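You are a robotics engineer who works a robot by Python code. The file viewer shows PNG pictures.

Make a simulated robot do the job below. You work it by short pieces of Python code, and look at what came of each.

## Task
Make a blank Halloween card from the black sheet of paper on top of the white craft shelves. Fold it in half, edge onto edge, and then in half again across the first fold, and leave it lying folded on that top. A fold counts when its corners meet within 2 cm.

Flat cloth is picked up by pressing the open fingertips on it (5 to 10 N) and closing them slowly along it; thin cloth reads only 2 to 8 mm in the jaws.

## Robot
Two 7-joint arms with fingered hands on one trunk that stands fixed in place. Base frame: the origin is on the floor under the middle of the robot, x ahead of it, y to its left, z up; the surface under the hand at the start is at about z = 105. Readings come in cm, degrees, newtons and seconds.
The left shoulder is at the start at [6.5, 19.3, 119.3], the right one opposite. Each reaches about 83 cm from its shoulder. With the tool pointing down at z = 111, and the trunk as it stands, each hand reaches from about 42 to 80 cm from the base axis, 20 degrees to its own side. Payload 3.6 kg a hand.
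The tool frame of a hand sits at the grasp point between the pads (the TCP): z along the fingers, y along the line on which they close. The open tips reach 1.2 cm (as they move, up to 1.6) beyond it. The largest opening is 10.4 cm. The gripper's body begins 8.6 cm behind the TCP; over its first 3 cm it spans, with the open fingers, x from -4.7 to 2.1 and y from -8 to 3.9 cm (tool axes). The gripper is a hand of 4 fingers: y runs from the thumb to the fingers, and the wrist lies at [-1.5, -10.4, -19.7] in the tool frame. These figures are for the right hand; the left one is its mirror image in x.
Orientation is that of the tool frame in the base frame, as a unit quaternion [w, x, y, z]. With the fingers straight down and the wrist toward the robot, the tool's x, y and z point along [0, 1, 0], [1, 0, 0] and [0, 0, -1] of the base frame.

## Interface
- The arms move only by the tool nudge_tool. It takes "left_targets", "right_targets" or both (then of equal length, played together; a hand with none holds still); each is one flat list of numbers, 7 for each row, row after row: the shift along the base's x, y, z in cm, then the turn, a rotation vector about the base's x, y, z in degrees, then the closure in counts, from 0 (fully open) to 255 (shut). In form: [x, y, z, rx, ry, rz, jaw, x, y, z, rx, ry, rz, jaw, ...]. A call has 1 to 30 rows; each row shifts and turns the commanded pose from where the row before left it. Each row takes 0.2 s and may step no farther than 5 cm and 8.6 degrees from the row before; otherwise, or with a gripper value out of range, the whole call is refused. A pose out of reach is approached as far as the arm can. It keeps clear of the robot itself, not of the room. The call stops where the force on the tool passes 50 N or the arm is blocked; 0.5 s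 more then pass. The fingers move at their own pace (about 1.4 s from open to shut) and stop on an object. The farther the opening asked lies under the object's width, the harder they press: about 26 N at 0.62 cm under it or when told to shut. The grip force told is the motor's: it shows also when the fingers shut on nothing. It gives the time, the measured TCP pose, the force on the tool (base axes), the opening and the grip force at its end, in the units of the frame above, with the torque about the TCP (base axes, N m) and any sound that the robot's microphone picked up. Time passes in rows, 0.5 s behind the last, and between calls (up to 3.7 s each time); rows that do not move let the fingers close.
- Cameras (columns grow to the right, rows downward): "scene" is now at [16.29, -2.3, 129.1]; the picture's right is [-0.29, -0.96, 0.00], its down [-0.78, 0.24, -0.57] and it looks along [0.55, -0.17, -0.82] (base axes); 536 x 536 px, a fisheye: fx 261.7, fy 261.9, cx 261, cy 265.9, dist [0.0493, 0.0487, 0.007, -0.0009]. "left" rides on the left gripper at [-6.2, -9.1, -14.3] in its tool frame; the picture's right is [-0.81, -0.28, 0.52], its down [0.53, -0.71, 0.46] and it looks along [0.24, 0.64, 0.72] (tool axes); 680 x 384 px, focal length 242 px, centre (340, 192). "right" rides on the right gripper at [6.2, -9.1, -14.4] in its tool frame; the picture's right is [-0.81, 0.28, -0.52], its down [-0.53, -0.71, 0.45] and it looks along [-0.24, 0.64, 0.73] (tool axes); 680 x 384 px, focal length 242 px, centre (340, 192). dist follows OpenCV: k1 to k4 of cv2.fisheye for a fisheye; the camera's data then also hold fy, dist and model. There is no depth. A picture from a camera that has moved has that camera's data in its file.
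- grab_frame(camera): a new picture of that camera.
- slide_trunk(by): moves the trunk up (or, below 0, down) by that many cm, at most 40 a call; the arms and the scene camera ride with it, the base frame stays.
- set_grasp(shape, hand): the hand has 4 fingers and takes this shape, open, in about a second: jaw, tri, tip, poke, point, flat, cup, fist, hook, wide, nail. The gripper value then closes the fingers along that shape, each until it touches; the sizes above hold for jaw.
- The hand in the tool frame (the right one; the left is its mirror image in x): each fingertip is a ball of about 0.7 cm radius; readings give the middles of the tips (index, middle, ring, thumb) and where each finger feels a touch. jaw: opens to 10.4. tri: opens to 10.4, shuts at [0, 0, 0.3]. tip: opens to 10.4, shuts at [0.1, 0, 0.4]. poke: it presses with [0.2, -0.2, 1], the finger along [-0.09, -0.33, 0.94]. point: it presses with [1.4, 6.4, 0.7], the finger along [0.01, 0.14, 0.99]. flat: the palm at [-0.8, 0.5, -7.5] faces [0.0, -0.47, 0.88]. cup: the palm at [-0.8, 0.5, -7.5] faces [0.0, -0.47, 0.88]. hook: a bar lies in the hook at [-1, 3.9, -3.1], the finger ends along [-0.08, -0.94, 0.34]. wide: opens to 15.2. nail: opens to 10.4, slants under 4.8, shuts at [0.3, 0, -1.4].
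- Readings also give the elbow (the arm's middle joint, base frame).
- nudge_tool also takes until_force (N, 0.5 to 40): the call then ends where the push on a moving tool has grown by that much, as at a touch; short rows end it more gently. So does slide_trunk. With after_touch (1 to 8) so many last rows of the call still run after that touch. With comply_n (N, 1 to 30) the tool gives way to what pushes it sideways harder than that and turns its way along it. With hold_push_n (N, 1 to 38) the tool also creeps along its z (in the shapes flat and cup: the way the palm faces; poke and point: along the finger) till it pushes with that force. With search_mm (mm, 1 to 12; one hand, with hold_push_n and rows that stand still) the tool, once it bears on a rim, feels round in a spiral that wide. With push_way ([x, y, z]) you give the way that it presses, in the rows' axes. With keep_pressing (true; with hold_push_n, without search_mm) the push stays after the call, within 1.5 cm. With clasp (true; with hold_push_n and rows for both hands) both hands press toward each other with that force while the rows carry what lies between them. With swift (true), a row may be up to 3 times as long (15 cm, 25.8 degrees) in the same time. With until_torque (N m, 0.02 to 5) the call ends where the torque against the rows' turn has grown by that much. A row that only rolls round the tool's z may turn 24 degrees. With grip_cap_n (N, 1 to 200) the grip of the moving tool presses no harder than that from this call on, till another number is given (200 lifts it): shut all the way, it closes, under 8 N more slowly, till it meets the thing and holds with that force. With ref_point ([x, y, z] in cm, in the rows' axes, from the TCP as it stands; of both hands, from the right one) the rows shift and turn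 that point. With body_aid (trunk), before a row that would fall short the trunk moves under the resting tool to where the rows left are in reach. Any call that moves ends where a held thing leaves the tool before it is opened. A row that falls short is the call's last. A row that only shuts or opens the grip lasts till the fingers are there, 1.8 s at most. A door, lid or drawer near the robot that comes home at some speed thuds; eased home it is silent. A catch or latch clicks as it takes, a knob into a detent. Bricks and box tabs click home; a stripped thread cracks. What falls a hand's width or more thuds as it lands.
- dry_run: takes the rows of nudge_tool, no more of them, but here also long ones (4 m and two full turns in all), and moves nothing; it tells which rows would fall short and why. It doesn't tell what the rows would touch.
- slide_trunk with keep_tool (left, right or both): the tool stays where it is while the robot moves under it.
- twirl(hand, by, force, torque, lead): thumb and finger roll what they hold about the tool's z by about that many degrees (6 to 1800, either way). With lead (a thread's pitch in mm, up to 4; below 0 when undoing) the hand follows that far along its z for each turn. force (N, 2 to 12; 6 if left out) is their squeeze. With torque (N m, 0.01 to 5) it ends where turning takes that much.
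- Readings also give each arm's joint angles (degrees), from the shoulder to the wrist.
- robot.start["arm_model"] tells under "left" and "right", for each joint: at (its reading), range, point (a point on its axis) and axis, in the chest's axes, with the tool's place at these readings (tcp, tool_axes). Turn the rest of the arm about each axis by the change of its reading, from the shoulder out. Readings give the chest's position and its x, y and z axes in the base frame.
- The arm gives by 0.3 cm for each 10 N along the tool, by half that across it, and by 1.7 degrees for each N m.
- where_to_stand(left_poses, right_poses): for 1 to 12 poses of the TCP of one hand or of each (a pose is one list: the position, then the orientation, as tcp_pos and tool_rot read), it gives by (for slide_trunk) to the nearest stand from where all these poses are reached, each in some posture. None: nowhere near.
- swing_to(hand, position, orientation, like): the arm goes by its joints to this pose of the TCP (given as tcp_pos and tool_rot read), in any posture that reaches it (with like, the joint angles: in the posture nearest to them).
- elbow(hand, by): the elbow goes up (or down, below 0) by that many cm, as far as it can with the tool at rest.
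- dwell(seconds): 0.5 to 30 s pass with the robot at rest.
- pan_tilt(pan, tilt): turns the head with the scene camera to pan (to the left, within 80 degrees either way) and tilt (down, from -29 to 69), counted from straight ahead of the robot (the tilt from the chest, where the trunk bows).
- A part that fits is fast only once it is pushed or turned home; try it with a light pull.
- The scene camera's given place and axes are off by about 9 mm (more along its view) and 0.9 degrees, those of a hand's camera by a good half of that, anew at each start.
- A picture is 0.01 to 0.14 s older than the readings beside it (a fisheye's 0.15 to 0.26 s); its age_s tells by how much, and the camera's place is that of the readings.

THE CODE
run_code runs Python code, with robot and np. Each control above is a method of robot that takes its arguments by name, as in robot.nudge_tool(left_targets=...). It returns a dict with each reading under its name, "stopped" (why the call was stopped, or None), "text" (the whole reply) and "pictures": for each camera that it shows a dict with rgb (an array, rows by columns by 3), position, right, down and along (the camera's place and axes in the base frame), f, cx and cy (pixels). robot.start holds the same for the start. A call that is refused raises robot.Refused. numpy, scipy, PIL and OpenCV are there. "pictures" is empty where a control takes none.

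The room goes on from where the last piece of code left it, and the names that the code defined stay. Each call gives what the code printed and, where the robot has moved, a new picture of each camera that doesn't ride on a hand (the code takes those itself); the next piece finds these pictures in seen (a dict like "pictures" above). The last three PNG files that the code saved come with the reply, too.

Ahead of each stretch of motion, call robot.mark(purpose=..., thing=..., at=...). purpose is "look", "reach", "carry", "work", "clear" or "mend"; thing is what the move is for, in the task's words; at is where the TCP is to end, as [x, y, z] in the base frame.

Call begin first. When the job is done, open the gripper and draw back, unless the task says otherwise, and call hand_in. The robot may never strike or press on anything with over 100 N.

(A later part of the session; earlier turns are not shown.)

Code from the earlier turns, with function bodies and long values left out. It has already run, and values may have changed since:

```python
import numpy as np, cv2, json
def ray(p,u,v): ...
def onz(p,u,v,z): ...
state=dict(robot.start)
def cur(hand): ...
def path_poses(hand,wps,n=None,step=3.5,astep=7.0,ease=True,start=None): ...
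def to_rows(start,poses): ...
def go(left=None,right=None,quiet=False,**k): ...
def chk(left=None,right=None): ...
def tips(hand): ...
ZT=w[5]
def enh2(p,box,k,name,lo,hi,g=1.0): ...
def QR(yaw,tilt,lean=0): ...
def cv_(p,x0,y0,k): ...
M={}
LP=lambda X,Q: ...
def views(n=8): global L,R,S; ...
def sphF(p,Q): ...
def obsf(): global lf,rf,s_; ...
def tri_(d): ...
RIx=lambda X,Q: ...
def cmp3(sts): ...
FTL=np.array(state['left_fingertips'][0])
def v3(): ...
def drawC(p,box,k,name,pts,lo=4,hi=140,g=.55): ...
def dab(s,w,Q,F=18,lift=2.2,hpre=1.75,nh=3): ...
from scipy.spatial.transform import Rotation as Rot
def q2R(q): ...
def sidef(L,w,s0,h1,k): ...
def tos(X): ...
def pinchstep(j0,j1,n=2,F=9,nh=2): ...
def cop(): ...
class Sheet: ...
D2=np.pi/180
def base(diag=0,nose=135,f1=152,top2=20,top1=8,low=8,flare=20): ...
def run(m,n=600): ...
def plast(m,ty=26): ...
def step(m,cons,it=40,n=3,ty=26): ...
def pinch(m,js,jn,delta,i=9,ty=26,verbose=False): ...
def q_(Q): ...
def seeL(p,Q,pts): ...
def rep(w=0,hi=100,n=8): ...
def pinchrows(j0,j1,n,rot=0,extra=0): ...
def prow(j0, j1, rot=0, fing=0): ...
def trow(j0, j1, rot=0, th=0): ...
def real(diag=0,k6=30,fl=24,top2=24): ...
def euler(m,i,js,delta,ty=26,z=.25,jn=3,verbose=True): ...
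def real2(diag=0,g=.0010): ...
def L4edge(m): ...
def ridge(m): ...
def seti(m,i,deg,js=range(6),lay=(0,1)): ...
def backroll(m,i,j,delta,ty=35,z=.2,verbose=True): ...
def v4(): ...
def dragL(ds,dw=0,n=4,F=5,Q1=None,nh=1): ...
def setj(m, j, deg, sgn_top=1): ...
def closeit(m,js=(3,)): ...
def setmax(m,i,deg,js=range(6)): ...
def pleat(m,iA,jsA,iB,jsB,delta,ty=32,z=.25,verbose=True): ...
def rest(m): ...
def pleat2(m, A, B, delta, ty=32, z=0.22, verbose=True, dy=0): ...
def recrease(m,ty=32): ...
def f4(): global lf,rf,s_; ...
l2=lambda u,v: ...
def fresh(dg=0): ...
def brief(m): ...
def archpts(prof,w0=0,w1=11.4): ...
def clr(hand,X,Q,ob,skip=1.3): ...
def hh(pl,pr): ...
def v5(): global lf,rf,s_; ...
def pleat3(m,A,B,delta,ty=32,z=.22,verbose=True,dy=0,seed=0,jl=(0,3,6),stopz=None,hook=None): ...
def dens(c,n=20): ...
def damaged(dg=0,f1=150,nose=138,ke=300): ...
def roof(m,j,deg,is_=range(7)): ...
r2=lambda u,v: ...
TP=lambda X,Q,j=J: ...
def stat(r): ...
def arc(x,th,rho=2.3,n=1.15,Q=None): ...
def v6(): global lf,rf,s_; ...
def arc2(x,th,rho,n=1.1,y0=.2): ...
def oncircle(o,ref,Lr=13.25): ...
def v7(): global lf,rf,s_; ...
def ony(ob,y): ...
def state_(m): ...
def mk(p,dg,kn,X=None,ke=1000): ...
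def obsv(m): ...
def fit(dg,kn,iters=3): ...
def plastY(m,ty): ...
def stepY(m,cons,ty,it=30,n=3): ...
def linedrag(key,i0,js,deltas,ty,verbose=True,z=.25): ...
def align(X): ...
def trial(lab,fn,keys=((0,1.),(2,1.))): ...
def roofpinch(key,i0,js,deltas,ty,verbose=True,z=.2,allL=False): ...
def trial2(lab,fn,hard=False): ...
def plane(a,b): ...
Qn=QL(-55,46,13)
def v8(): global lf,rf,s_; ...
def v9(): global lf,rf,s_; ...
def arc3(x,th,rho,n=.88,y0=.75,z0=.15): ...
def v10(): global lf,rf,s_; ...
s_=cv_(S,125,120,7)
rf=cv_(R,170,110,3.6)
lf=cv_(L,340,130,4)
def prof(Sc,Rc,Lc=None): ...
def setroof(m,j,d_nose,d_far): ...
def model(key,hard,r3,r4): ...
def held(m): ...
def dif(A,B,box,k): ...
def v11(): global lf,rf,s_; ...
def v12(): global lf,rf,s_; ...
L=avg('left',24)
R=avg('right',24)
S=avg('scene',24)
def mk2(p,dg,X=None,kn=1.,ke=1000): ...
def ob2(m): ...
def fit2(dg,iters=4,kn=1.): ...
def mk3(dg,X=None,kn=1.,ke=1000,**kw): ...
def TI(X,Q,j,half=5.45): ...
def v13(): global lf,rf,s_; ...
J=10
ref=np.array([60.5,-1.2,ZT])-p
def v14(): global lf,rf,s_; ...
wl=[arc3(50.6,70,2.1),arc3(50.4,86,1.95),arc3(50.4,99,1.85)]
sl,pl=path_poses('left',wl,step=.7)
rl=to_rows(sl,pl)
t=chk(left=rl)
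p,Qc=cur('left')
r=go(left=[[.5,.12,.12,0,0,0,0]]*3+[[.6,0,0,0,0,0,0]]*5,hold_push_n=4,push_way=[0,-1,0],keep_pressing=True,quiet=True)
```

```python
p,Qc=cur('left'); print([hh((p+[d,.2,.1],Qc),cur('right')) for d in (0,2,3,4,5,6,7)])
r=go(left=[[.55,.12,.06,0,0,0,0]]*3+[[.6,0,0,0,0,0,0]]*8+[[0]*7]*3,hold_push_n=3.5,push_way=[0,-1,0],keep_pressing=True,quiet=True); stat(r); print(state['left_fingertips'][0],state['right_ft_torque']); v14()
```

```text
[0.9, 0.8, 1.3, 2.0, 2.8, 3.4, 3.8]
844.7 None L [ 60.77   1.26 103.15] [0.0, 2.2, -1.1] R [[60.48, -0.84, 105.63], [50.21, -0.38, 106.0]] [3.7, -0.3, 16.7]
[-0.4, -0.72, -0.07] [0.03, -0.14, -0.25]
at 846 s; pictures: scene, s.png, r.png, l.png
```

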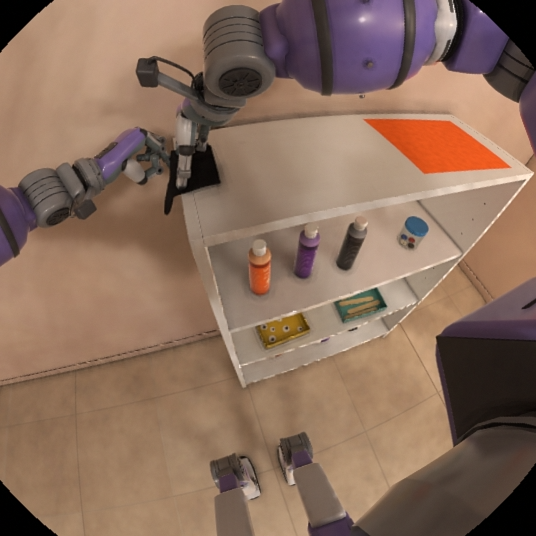

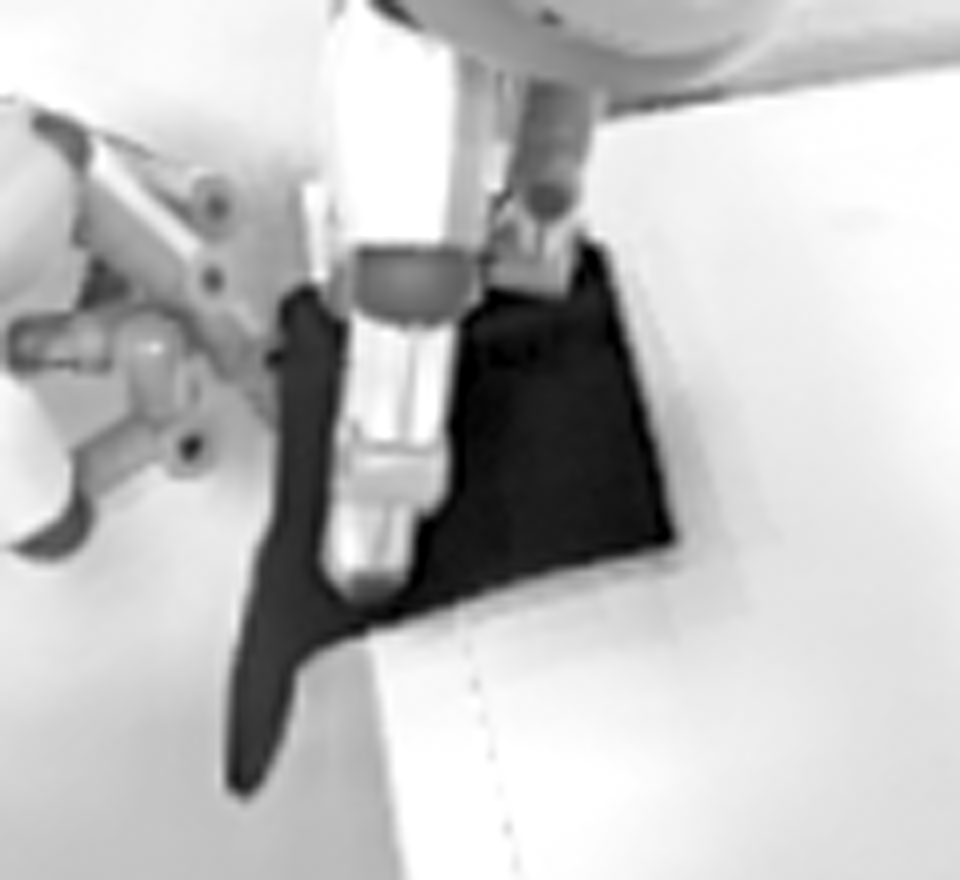

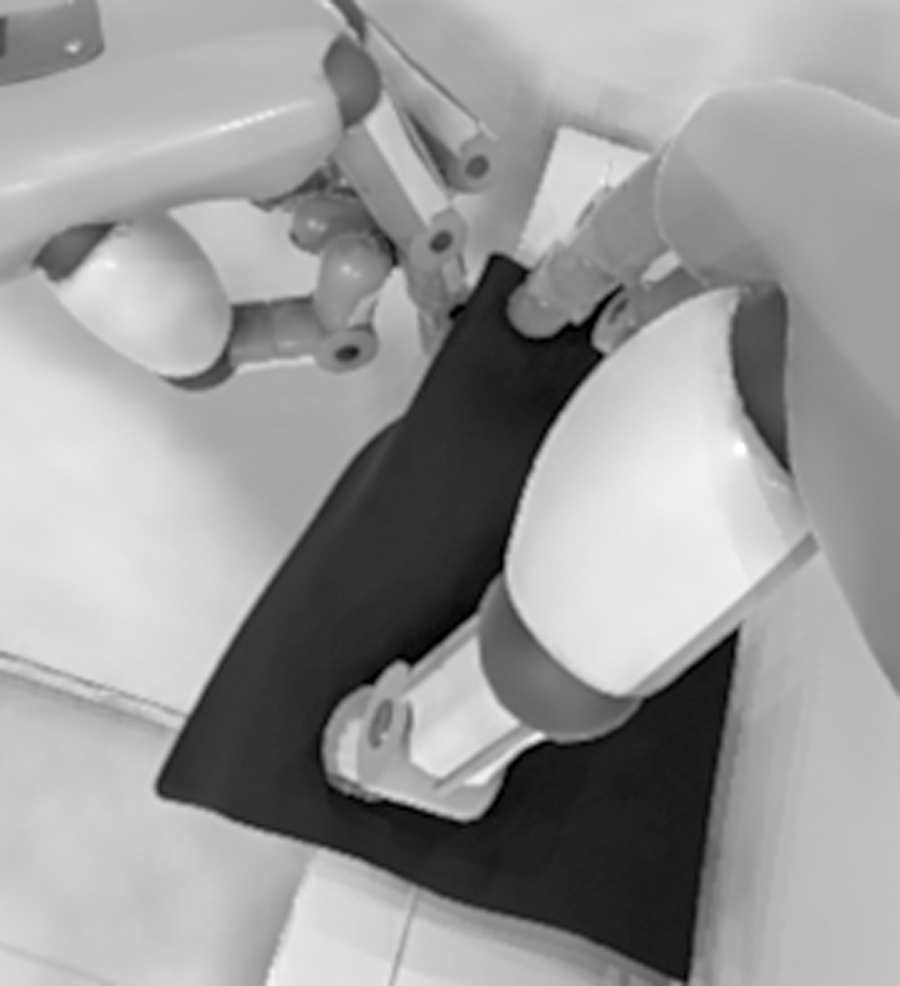

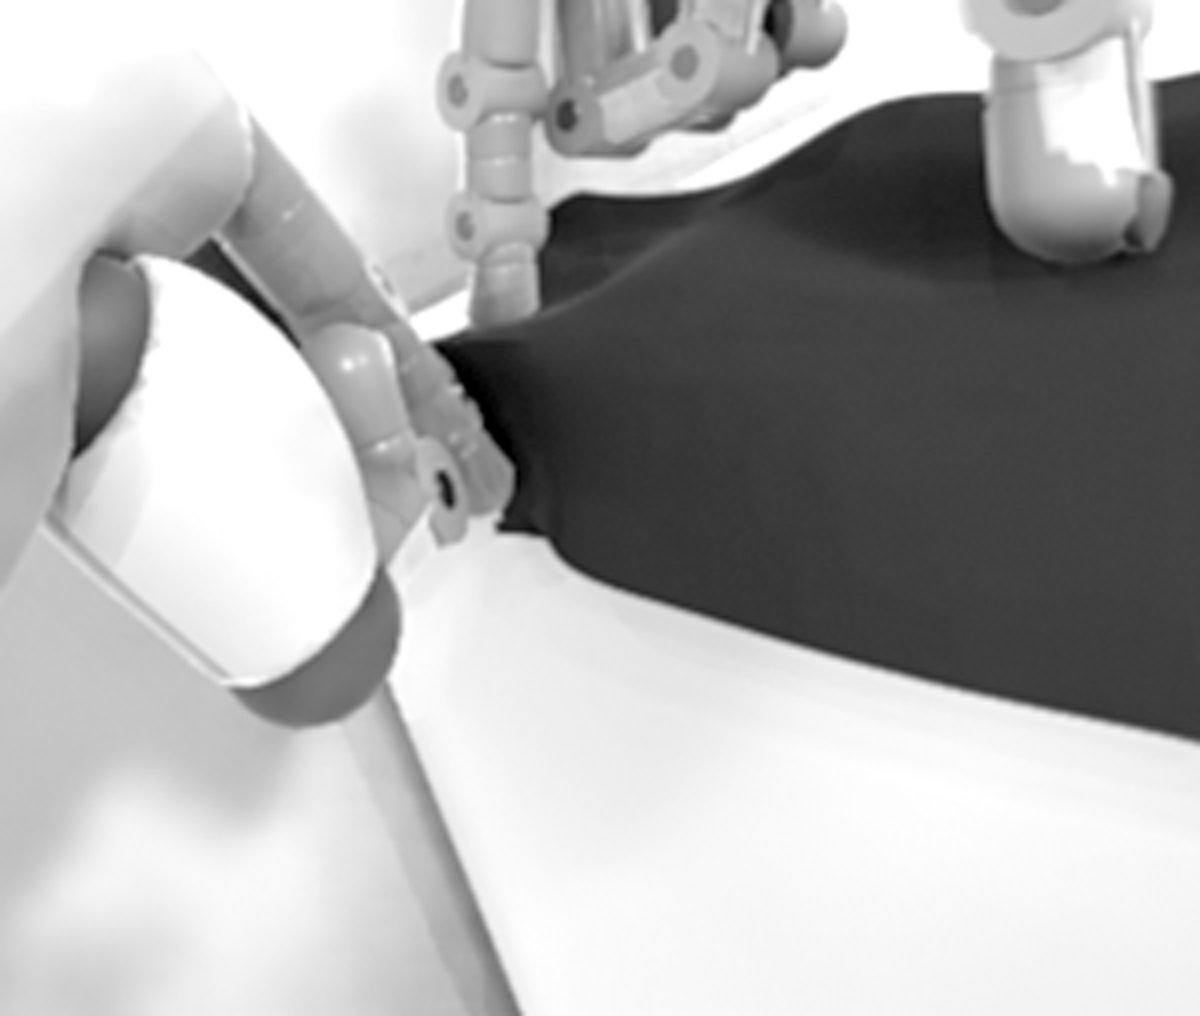

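```python
p,Qc=cur('left'); x=p+Qc@FTL
wl=[LP([x[0],3.2,103.4],Qn),LP([x[0]+.1,6.5,104.2],Qn),LP([60.8,10.5,105.0],Qn)]
sl,pl=path_poses('left',wl,step=1.6); rl=to_rows(sl,pl); t=chk(left=rl); print(len(rl),t[:30])
if t.startswith('every row'):
    robot.mark(purpose='clear',thing='black paper',at=[float(v) for v in wl[-1][0]])
    r=go(left=rl,quiet=True); stat(r)
v13()
```

```text
9 every row is in reach
left fin
850.3 None L [ 60.76  10.01 104.81] [0.4, 0.7, 0.3] R [[60.42, -0.78, 105.66], [50.16, -0.72, 105.81]] [3.3, 0.3, 19.7]
at 851 s; pictures: scene, s.png, r.png, l.png
```

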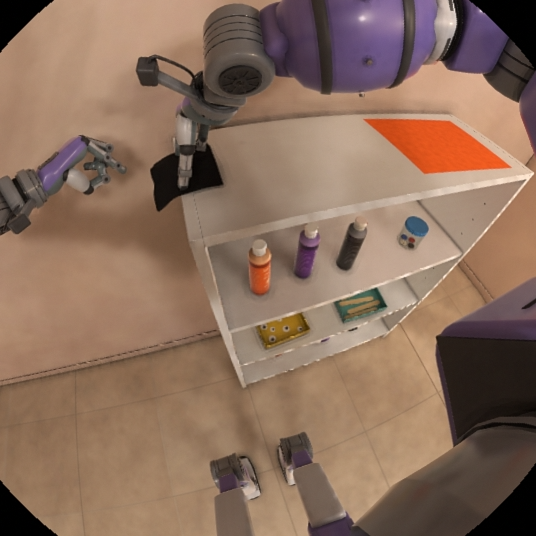

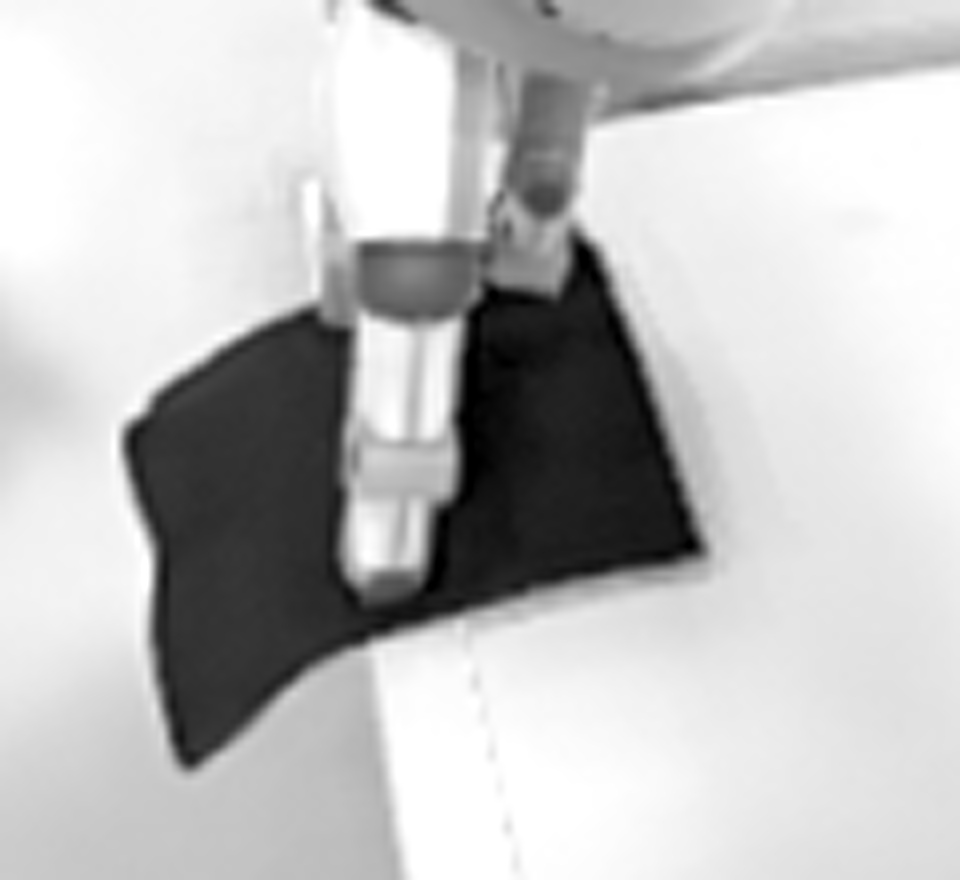

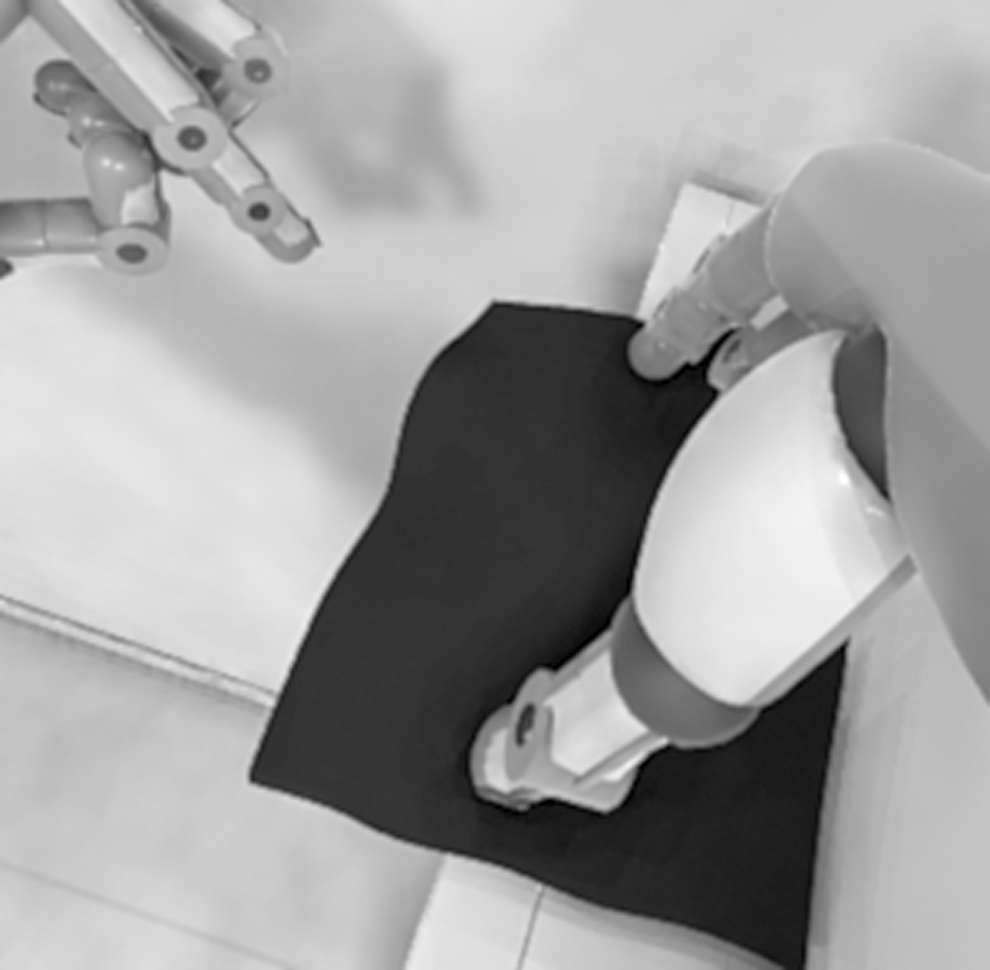

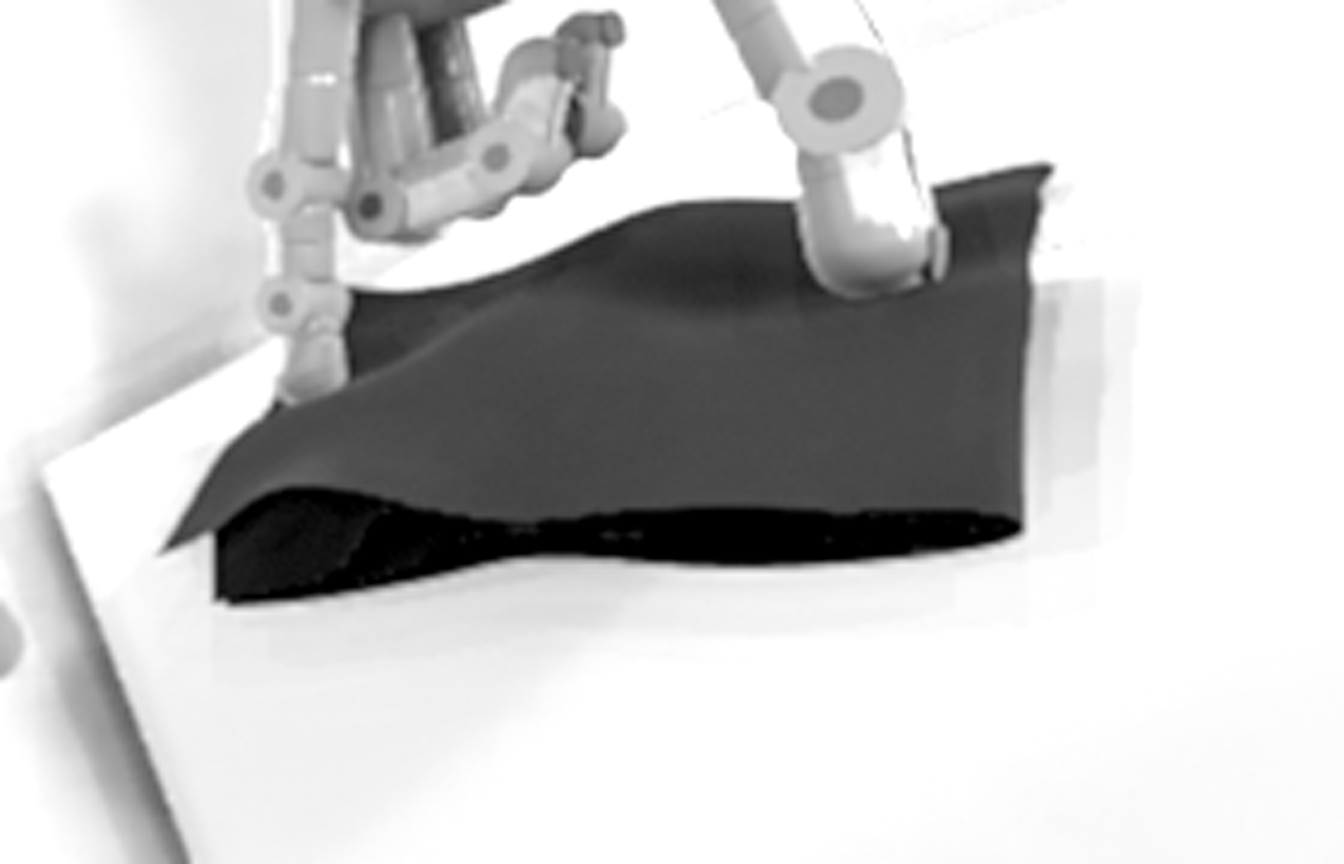

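```python
tri_({'c4':(s_(150,402),rf(493,301),lf(159,552)),'nl':(s_(187,774),rf(249,779),lf(1023,526)),'nr':(s_(709,553),lf(1054,166))})
for nm,o in (('c3',lf(215,600)),('c1',lf(228,604))):
    M[nm]=oncircle(o,M['nl'],13.1); print(nm,(M[nm]-[0,0,ZT]).round(2),np.linalg.norm(M[nm]-M['c4']).round(2))
prof([(187,774),(250,718),(310,662),(370,640),(460,608),(540,583),(620,567),(709,553)],[(249,779),(320,801),(380,833),(450,853),(520,873),(600,905),(690,927),(790,968)])
print()
prof([(150,402),(200,366),(250,333),(290,313),(318,303)],[(493,301),(540,305),(590,312),(640,322)])
print([(ony(lf(*q),4.2)-[0,0,ZT]).round(2).tolist() for q in ((880,510),(720,507),(520,521),(400,503),(310,487),(240,507))])
print([(ony(lf(700,199),y)-[0,0,ZT]).round(2).tolist() for y in (-6.5,-4.7,-3)],[(ony(lf(540,288),y)-[0,0,ZT]).round(2).tolist() for y in (-3,-1,1)])
```

```text
c4 [ 61.83   4.3  103.7 ] [ 0.76 -9.59 -1.07] [0.14, 0.08, 0.13]
nl [ 48.65   4.17 102.94] [13.9  -8.61 -1.83] [0.1, 0.12, 0.1]
nr [ 48.58  -6.58 105.18] [13.28  2.12  0.41] [0.0, 0.0]
c3 [61.73  3.44 -2.45] 1.63
c1 [61.69  3.15 -2.68] 1.99
(187, 774) [258. 782.] [48.58  4.07 -1.82] [0.01, 0.01]
(250, 718) [324. 803.] [48.48  2.54 -0.82] [0.0, 0.0]
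(310, 662) [385. 834.] [48.21  1.13  0.32] [0.02, 0.02]
(370, 640) [450. 853.] [48.25 -0.06  0.44] [0.01, 0.01]
(460, 608) [547. 884.] [48.27 -1.81  0.66] [0.01, 0.01]
(540, 583) [630. 912.] [48.26 -3.33  0.8 ] [0.03, 0.03]
(620, 567) [717. 938.] [48.33 -4.88  0.71] [0.01, 0.01]
(709, 553) [790. 968.] [48.31 -6.43  0.54] [0.13, 0.13]

(150, 402) [493. 301.] [62.07  4.35 -1.35] [0.07, 0.07]
(200, 366) [534. 304.] [61.8   2.99 -0.58] [0.02, 0.02]
(250, 333) [577. 310.] [61.55  1.65  0.09] [0.01, 0.01]
(290, 313) [613. 317.] [61.51  0.61  0.37] [0.02, 0.02]
(318, 303) [637. 321.] [61.58 -0.06  0.42] [0.02, 0.02]
[[50.06, 4.2, -1.43], [51.82, 4.2, -1.19], [54.59, 4.2, -1.11], [56.46, 4.2, -0.58], [58.03, 4.2, -0.09], [59.65, 4.2, -0.29]]
[[53.97, -6.5, 1.54], [53.46, -4.7, 1.78], [52.97, -3.0, 2.01]] [[56.21, -3.0, 1.12], [55.36, -1.0, 1.47], [54.52, 1.0, 1.81]]
at 851 s; pictures: none, as the robot has not moved
```

```python
J=0
p,Qc=cur('right'); ref=np.array([60.5,-.8,ZT])-p
robot.mark(purpose='carry',thing='black paper: back onto the top',at=[float(x) for x in p+[0,-1.2,0]])
r=go(right=[[0,-.15,.15,0,0,.3,J],[0,-.3,.1,0,0,.5,J],[0,-.35,0,0,0,.5,J],[0,-.3,0,0,0,.3,J]],ref_point=list(ref),hold_push_n=6,push_way=[0,0,-1],quiet=True); stat(r); print(state['right_fingertips']); v13()
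```

```text
852.8 None L [ 60.79  10.04 104.83] [0.2, -0.6, -0.1] R [[59.98, -1.76, 105.79], [49.65, -2.07, 106.14]] [-0.1, 1.7, 6.0]
[[0.04, 4.78, 0.52], [-0.82, -0.46, -4.77], [-2.5, -0.73, -5.63], [-0.01, -5.55, 0.05]]
at 854 s; pictures: scene, s.png, r.png, l.png
```

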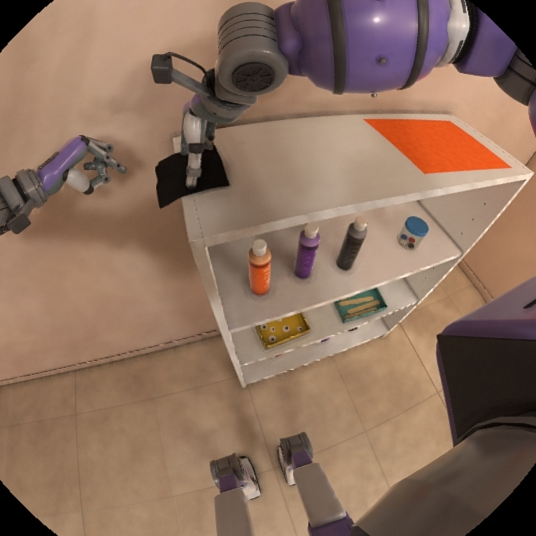

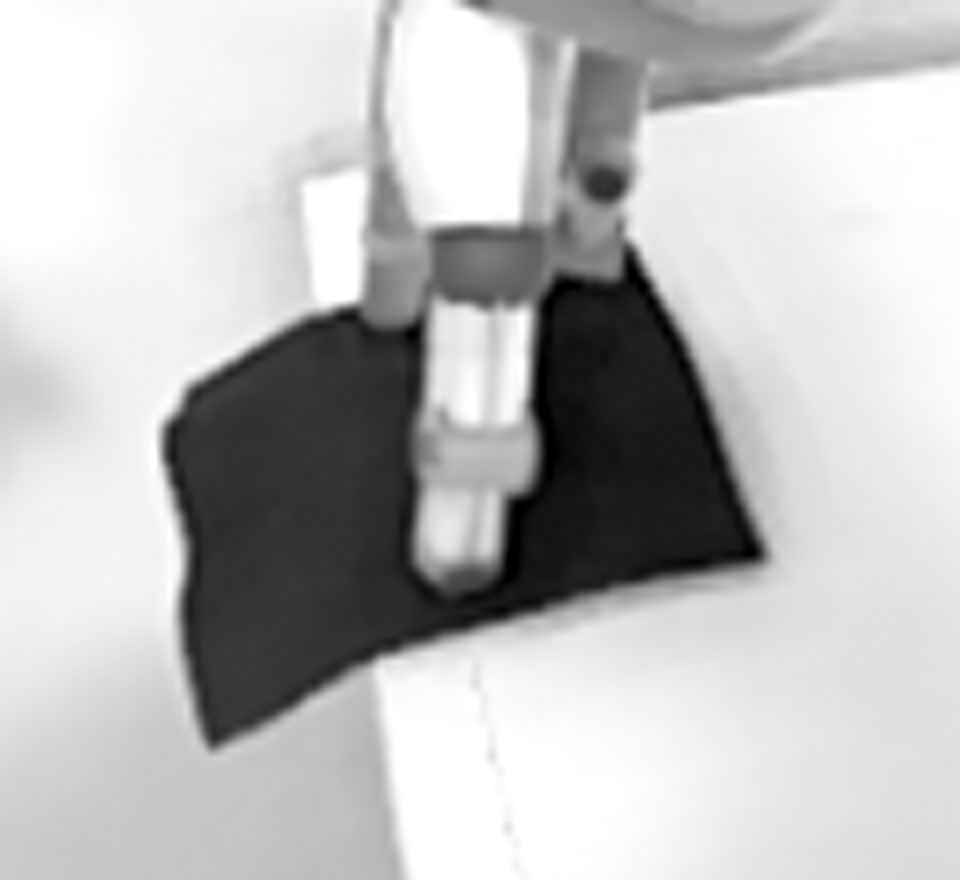

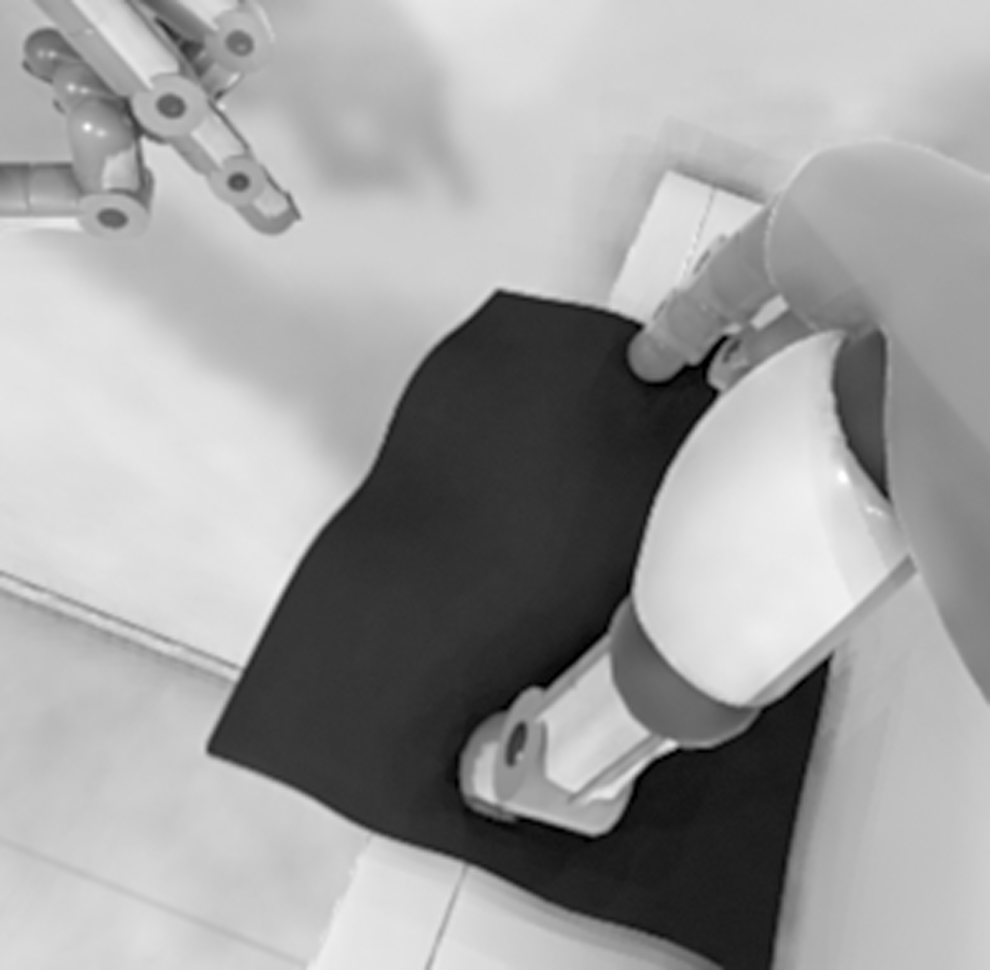

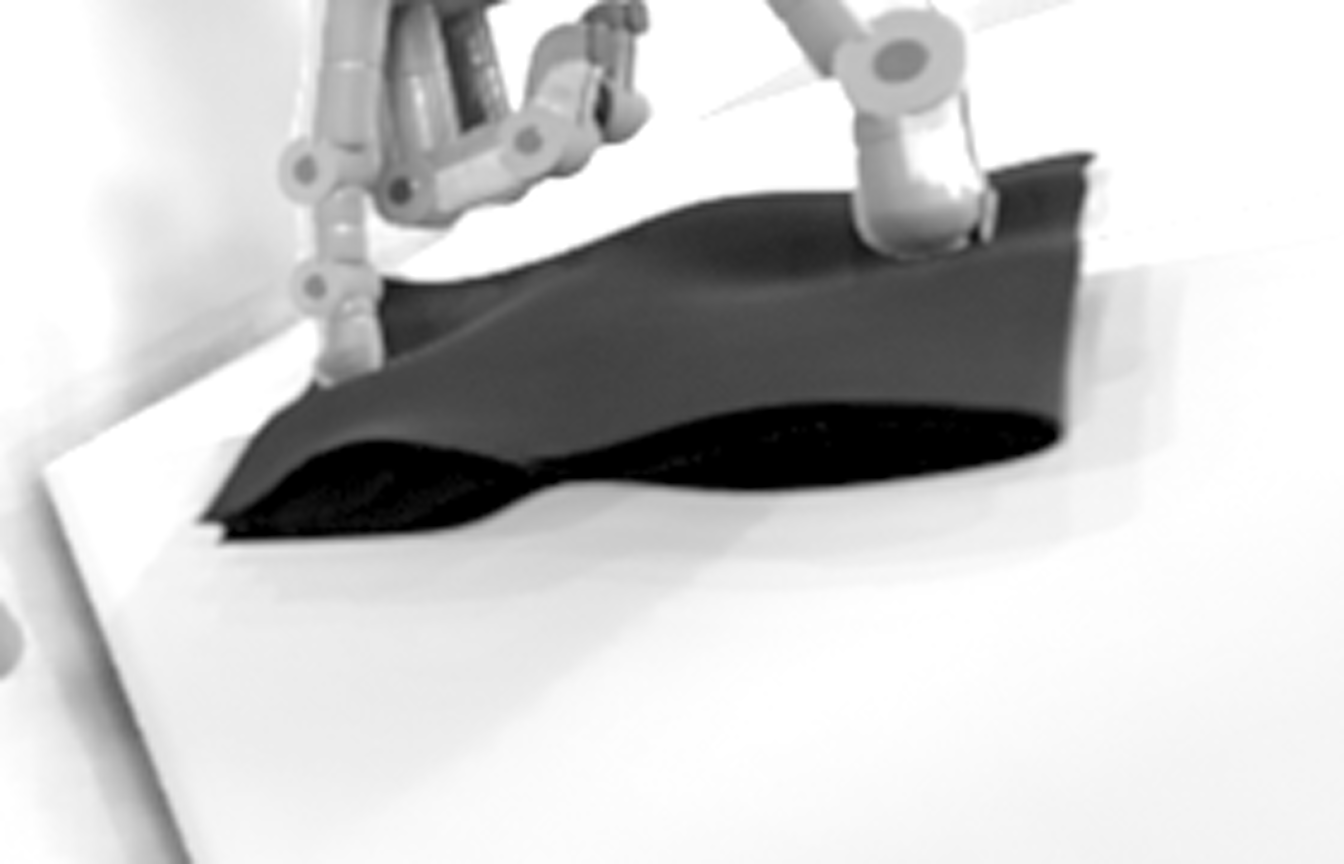

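```python
p,Qc=cur('right'); T=tips('right'); ref=T[0]-p
rows=[[0,0,.15,0,2.2,0,J]]*4+[[0,-.05,.35,0,0,0,J]]*5+[[0,-.3,.6,0,-1.5,0,J],[0,-.6,.9,0,-2,0,J],[0,-.9,.9,0,-2.5,0,J],[0,-.7,.4,0,-1.5,0,J]]
t=chk(right=[[x[0],x[1],x[2]+(x[4]*D2*5.0),*x[3:]] for x in rows]); print(t[:30])
robot.mark(purpose='clear',thing='black paper',at=[float(x) for x in p+[0,-2.7,5.3]])
r=go(right=rows,ref_point=list(ref),quiet=True); stat(r); v13()
```

```text
every row is in reach
right fi
859.1 None L [ 60.92  10.05 104.74] [-0.2, 0.1, -0.8] R [[61.05, -4.79, 110.79], [49.26, -4.84, 111.12]] [0.1, -0.2, 0.0]
at 860 s; pictures: scene, s.png, r.png, l.png
```

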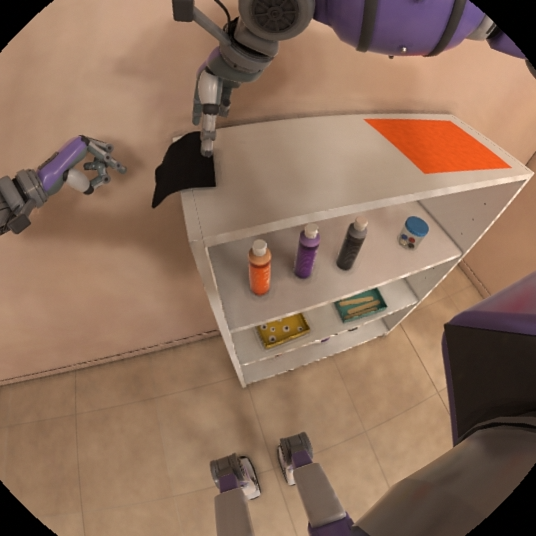

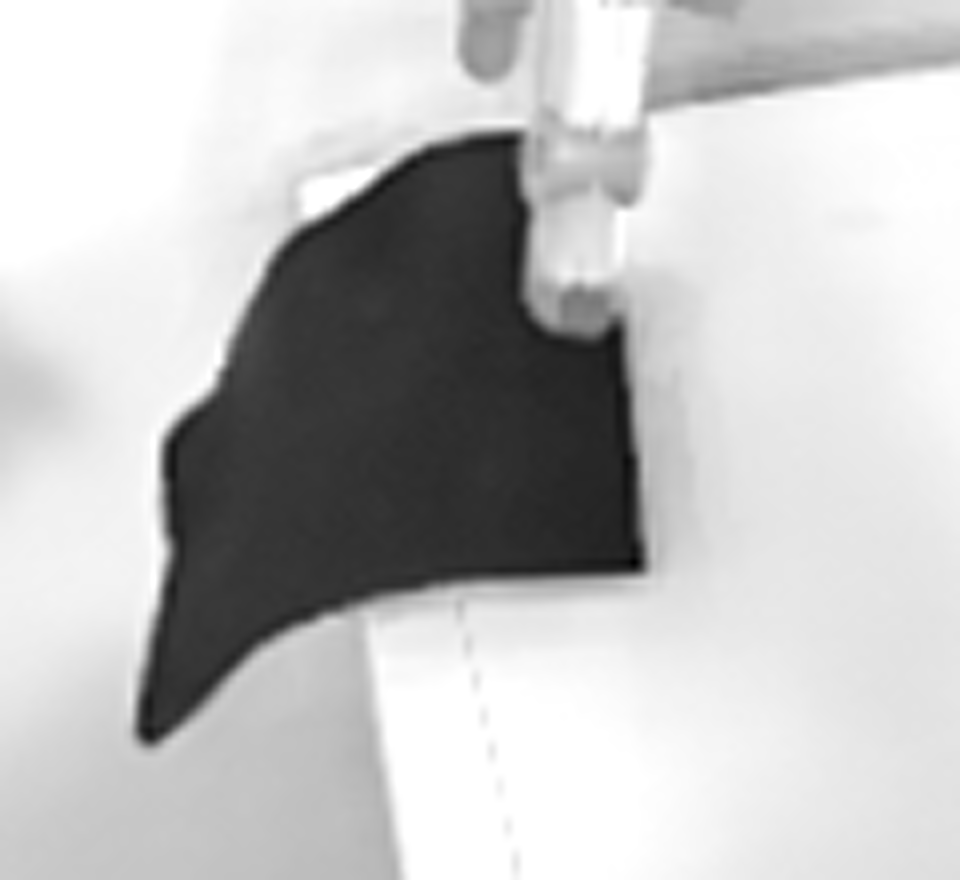

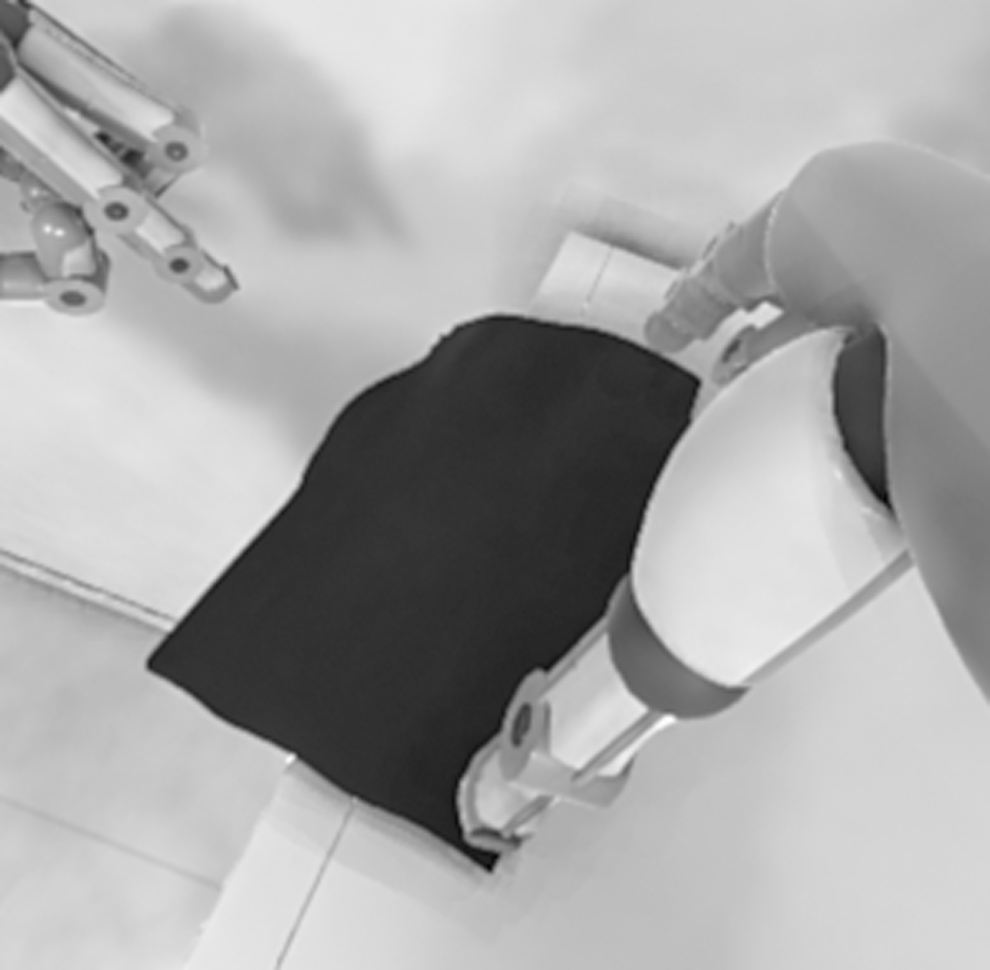

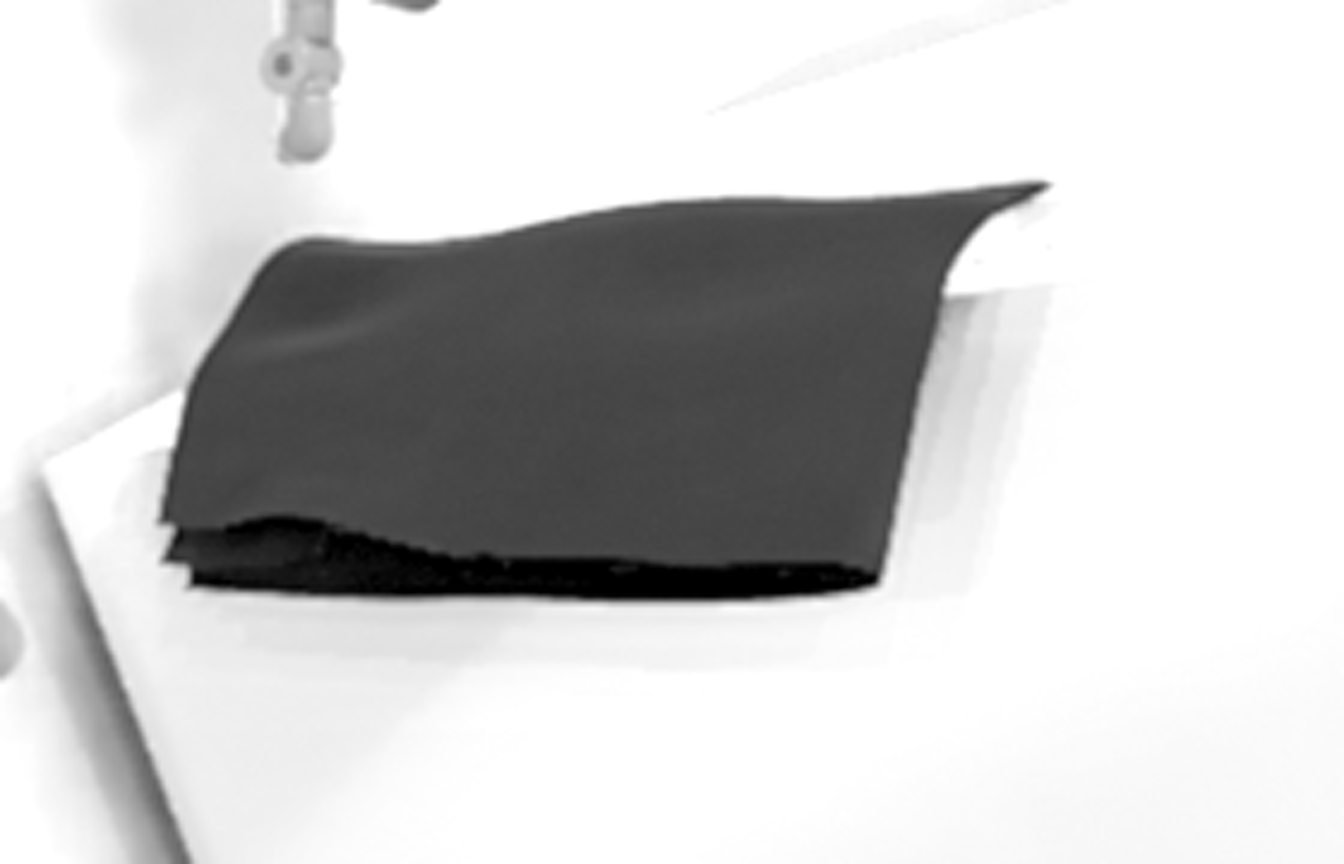

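```python
tri_({'c4':(s_(217,388),rf(442,338),lf(158,522)),'nl':(s_(146,748),rf(146,663),lf(882,580)),'nr':(s_(649,574),rf(493,873),lf(1053,183))})
for nm,o in (('c3',lf(161,562)),('c1',lf(185,587))):
    M[nm]=oncircle(o,M['nl'],13.15); print(nm,(M[nm]-[0,0,ZT]).round(2),np.linalg.norm(M[nm]-M['c4']).round(2))
o,d=ray(*rf(702,380)); d=d/np.linalg.norm(d)
for h in (1,1.5,2,2.5,3,3.5): X=onz(*rf(702,380),ZT+h); print(h,X.round(2),np.linalg.norm(X-M['nr']).round(2))
prof([(146,748),(210,693),(260,642),(310,617),(370,598),(450,580),(550,576),(649,574)],[(146,663),(215,714),(290,751),(350,793),(420,826),(493,873)])
print()
prof([(217,388),(250,310),(285,243),(350,203),(420,152),(470,137),(520,130)],[(442,338),(475,320),(505,315),(560,324),(610,335),(660,356),(702,380)])
print([(ony(lf(*q),y)-[0,0,ZT]).round(2).tolist() for q,y in (((720,196),-4),((720,196),-2),((430,243),-5),((430,243),-3))])
print('edge',[onz(*o,ZT).round(2).tolist() for o in (rf(573,231),rf(527,313),rf(290,762),rf(190,960))])
```

```text
c4 [ 62.97   2.65 103.41] [-0.48 -8.01 -1.36] [0.53, 0.24, 0.46]
nl [ 50.14   4.97 102.69] [12.47 -9.5  -2.08] [0.07, 0.14, 0.1]
nr [ 48.54  -5.46 105.07] [13.4   1.01  0.3 ] [0.07, 0.06, 0.02]
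c3 [63.15  3.02 -1.72] 0.55
c1 [63.1   2.64 -2.49] 1.14
1 [ 63.59  -6.79 105.77] 15.13
1.5 [ 63.2   -6.73 106.27] 14.77
2 [ 62.81  -6.68 106.77] 14.43
2.5 [ 62.42  -6.63 107.27] 14.11
3 [ 62.03  -6.57 107.77] 13.81
3.5 [ 61.64  -6.52 108.27] 13.53
(146, 748) [151. 666.] [50.27  4.96 -2.25] [0.01, 0.01]
(210, 693) [187. 694.] [49.83  3.29 -1.01] [0.01, 0.01]
(260, 642) [215. 714.] [49.49  2.03  0.12] [0.02, 0.02]
(310, 617) [250. 731.] [49.38  0.98  0.48] [0.02, 0.02]
(370, 598) [294. 754.] [49.26 -0.22  0.66] [0.01, 0.01]
(450, 580) [350. 793.] [48.93 -1.79  0.86] [0.02, 0.02]
(550, 576) [420. 826.] [48.86 -3.58  0.49] [0.02, 0.02]
(649, 574) [488. 870.] [48.57 -5.4   0.24] [0.01, 0.01]

(217, 388) [442. 338.] [63.81  2.86 -2.44] [0.12, 0.12]
(250, 310) [462. 327.] [62.84  1.61 -0.01] [0.01, 0.01]
(285, 243) [495. 317.] [62.56  0.4   1.61] [0.0, 0.0]
(350, 203) [545. 322.] [62.65 -1.26  2.19] [0.0, 0.0]
(420, 152) [597. 332.] [62.08 -3.03  3.33] [0.01, 0.01]
(470, 137) [633. 345.] [62.   -4.2   3.48] [0.01, 0.01]
(520, 130) [666. 359.] [61.95 -5.3   3.43] [0.02, 0.02]
[[52.91, -4.0, 1.81], [52.36, -2.0, 2.08], [59.1, -5.0, 2.41], [58.09, -3.0, 2.63]]
edge [[69.09, -0.31, 104.77], [64.43, -0.18, 104.77], [49.15, -0.08, 104.77], [45.27, -0.14, 104.77]]
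at 860 s; pictures: none, as the robot has not moved
```

```python
J=27; Qh=Rot.from_rotvec([0,.3,0],degrees=True).as_matrix()@QR(-5,0,18)
wr=[TI([60.35,-4.75,ZT+4.4],Qh,J,5.3),TI([60.5,-4.85,ZT+2.9],Qh,J,5.3),TI([60.6,-5.0,ZT+1.6],Qh,J,5.3)]
sr,pr=path_poses('right',wr,step=.9,astep=3); rr=to_rows(sr,pr)
for x in rr: x[6]=J
t=chk(right=rr); print(len(rr),t)
if t.startswith('every row'):
    robot.mark(purpose='reach',thing='black paper: beside the first fold',at=[float(x) for x in wr[-1][0]])
    r=go(right=rr,quiet=True); stat(r); print(state['right_fingertips']); v13()
```

```text
8 every row is in reach
right fingertips at the last pose, as now bent (base frame): [[61.0, -5.2, 106.5], [54.6, -7.0, 110.9], [54.2, -8.8, 111.3], [49.2, -4.2, 106.5]]
864.2 None L [ 60.92  10.05 104.74] [0.1, 0.0, -0.2] R [[60.37, -5.09, 106.51], [49.56, -4.16, 106.61]] [0.0, -0.4, -0.1]
[[0.05, 5.27, 0.39], [-0.82, -0.46, -4.77], [-2.5, -0.73, -5.63], [0.04, -5.58, 0.35]]
at 864 s; pictures: scene, s.png, r.png, l.png
```

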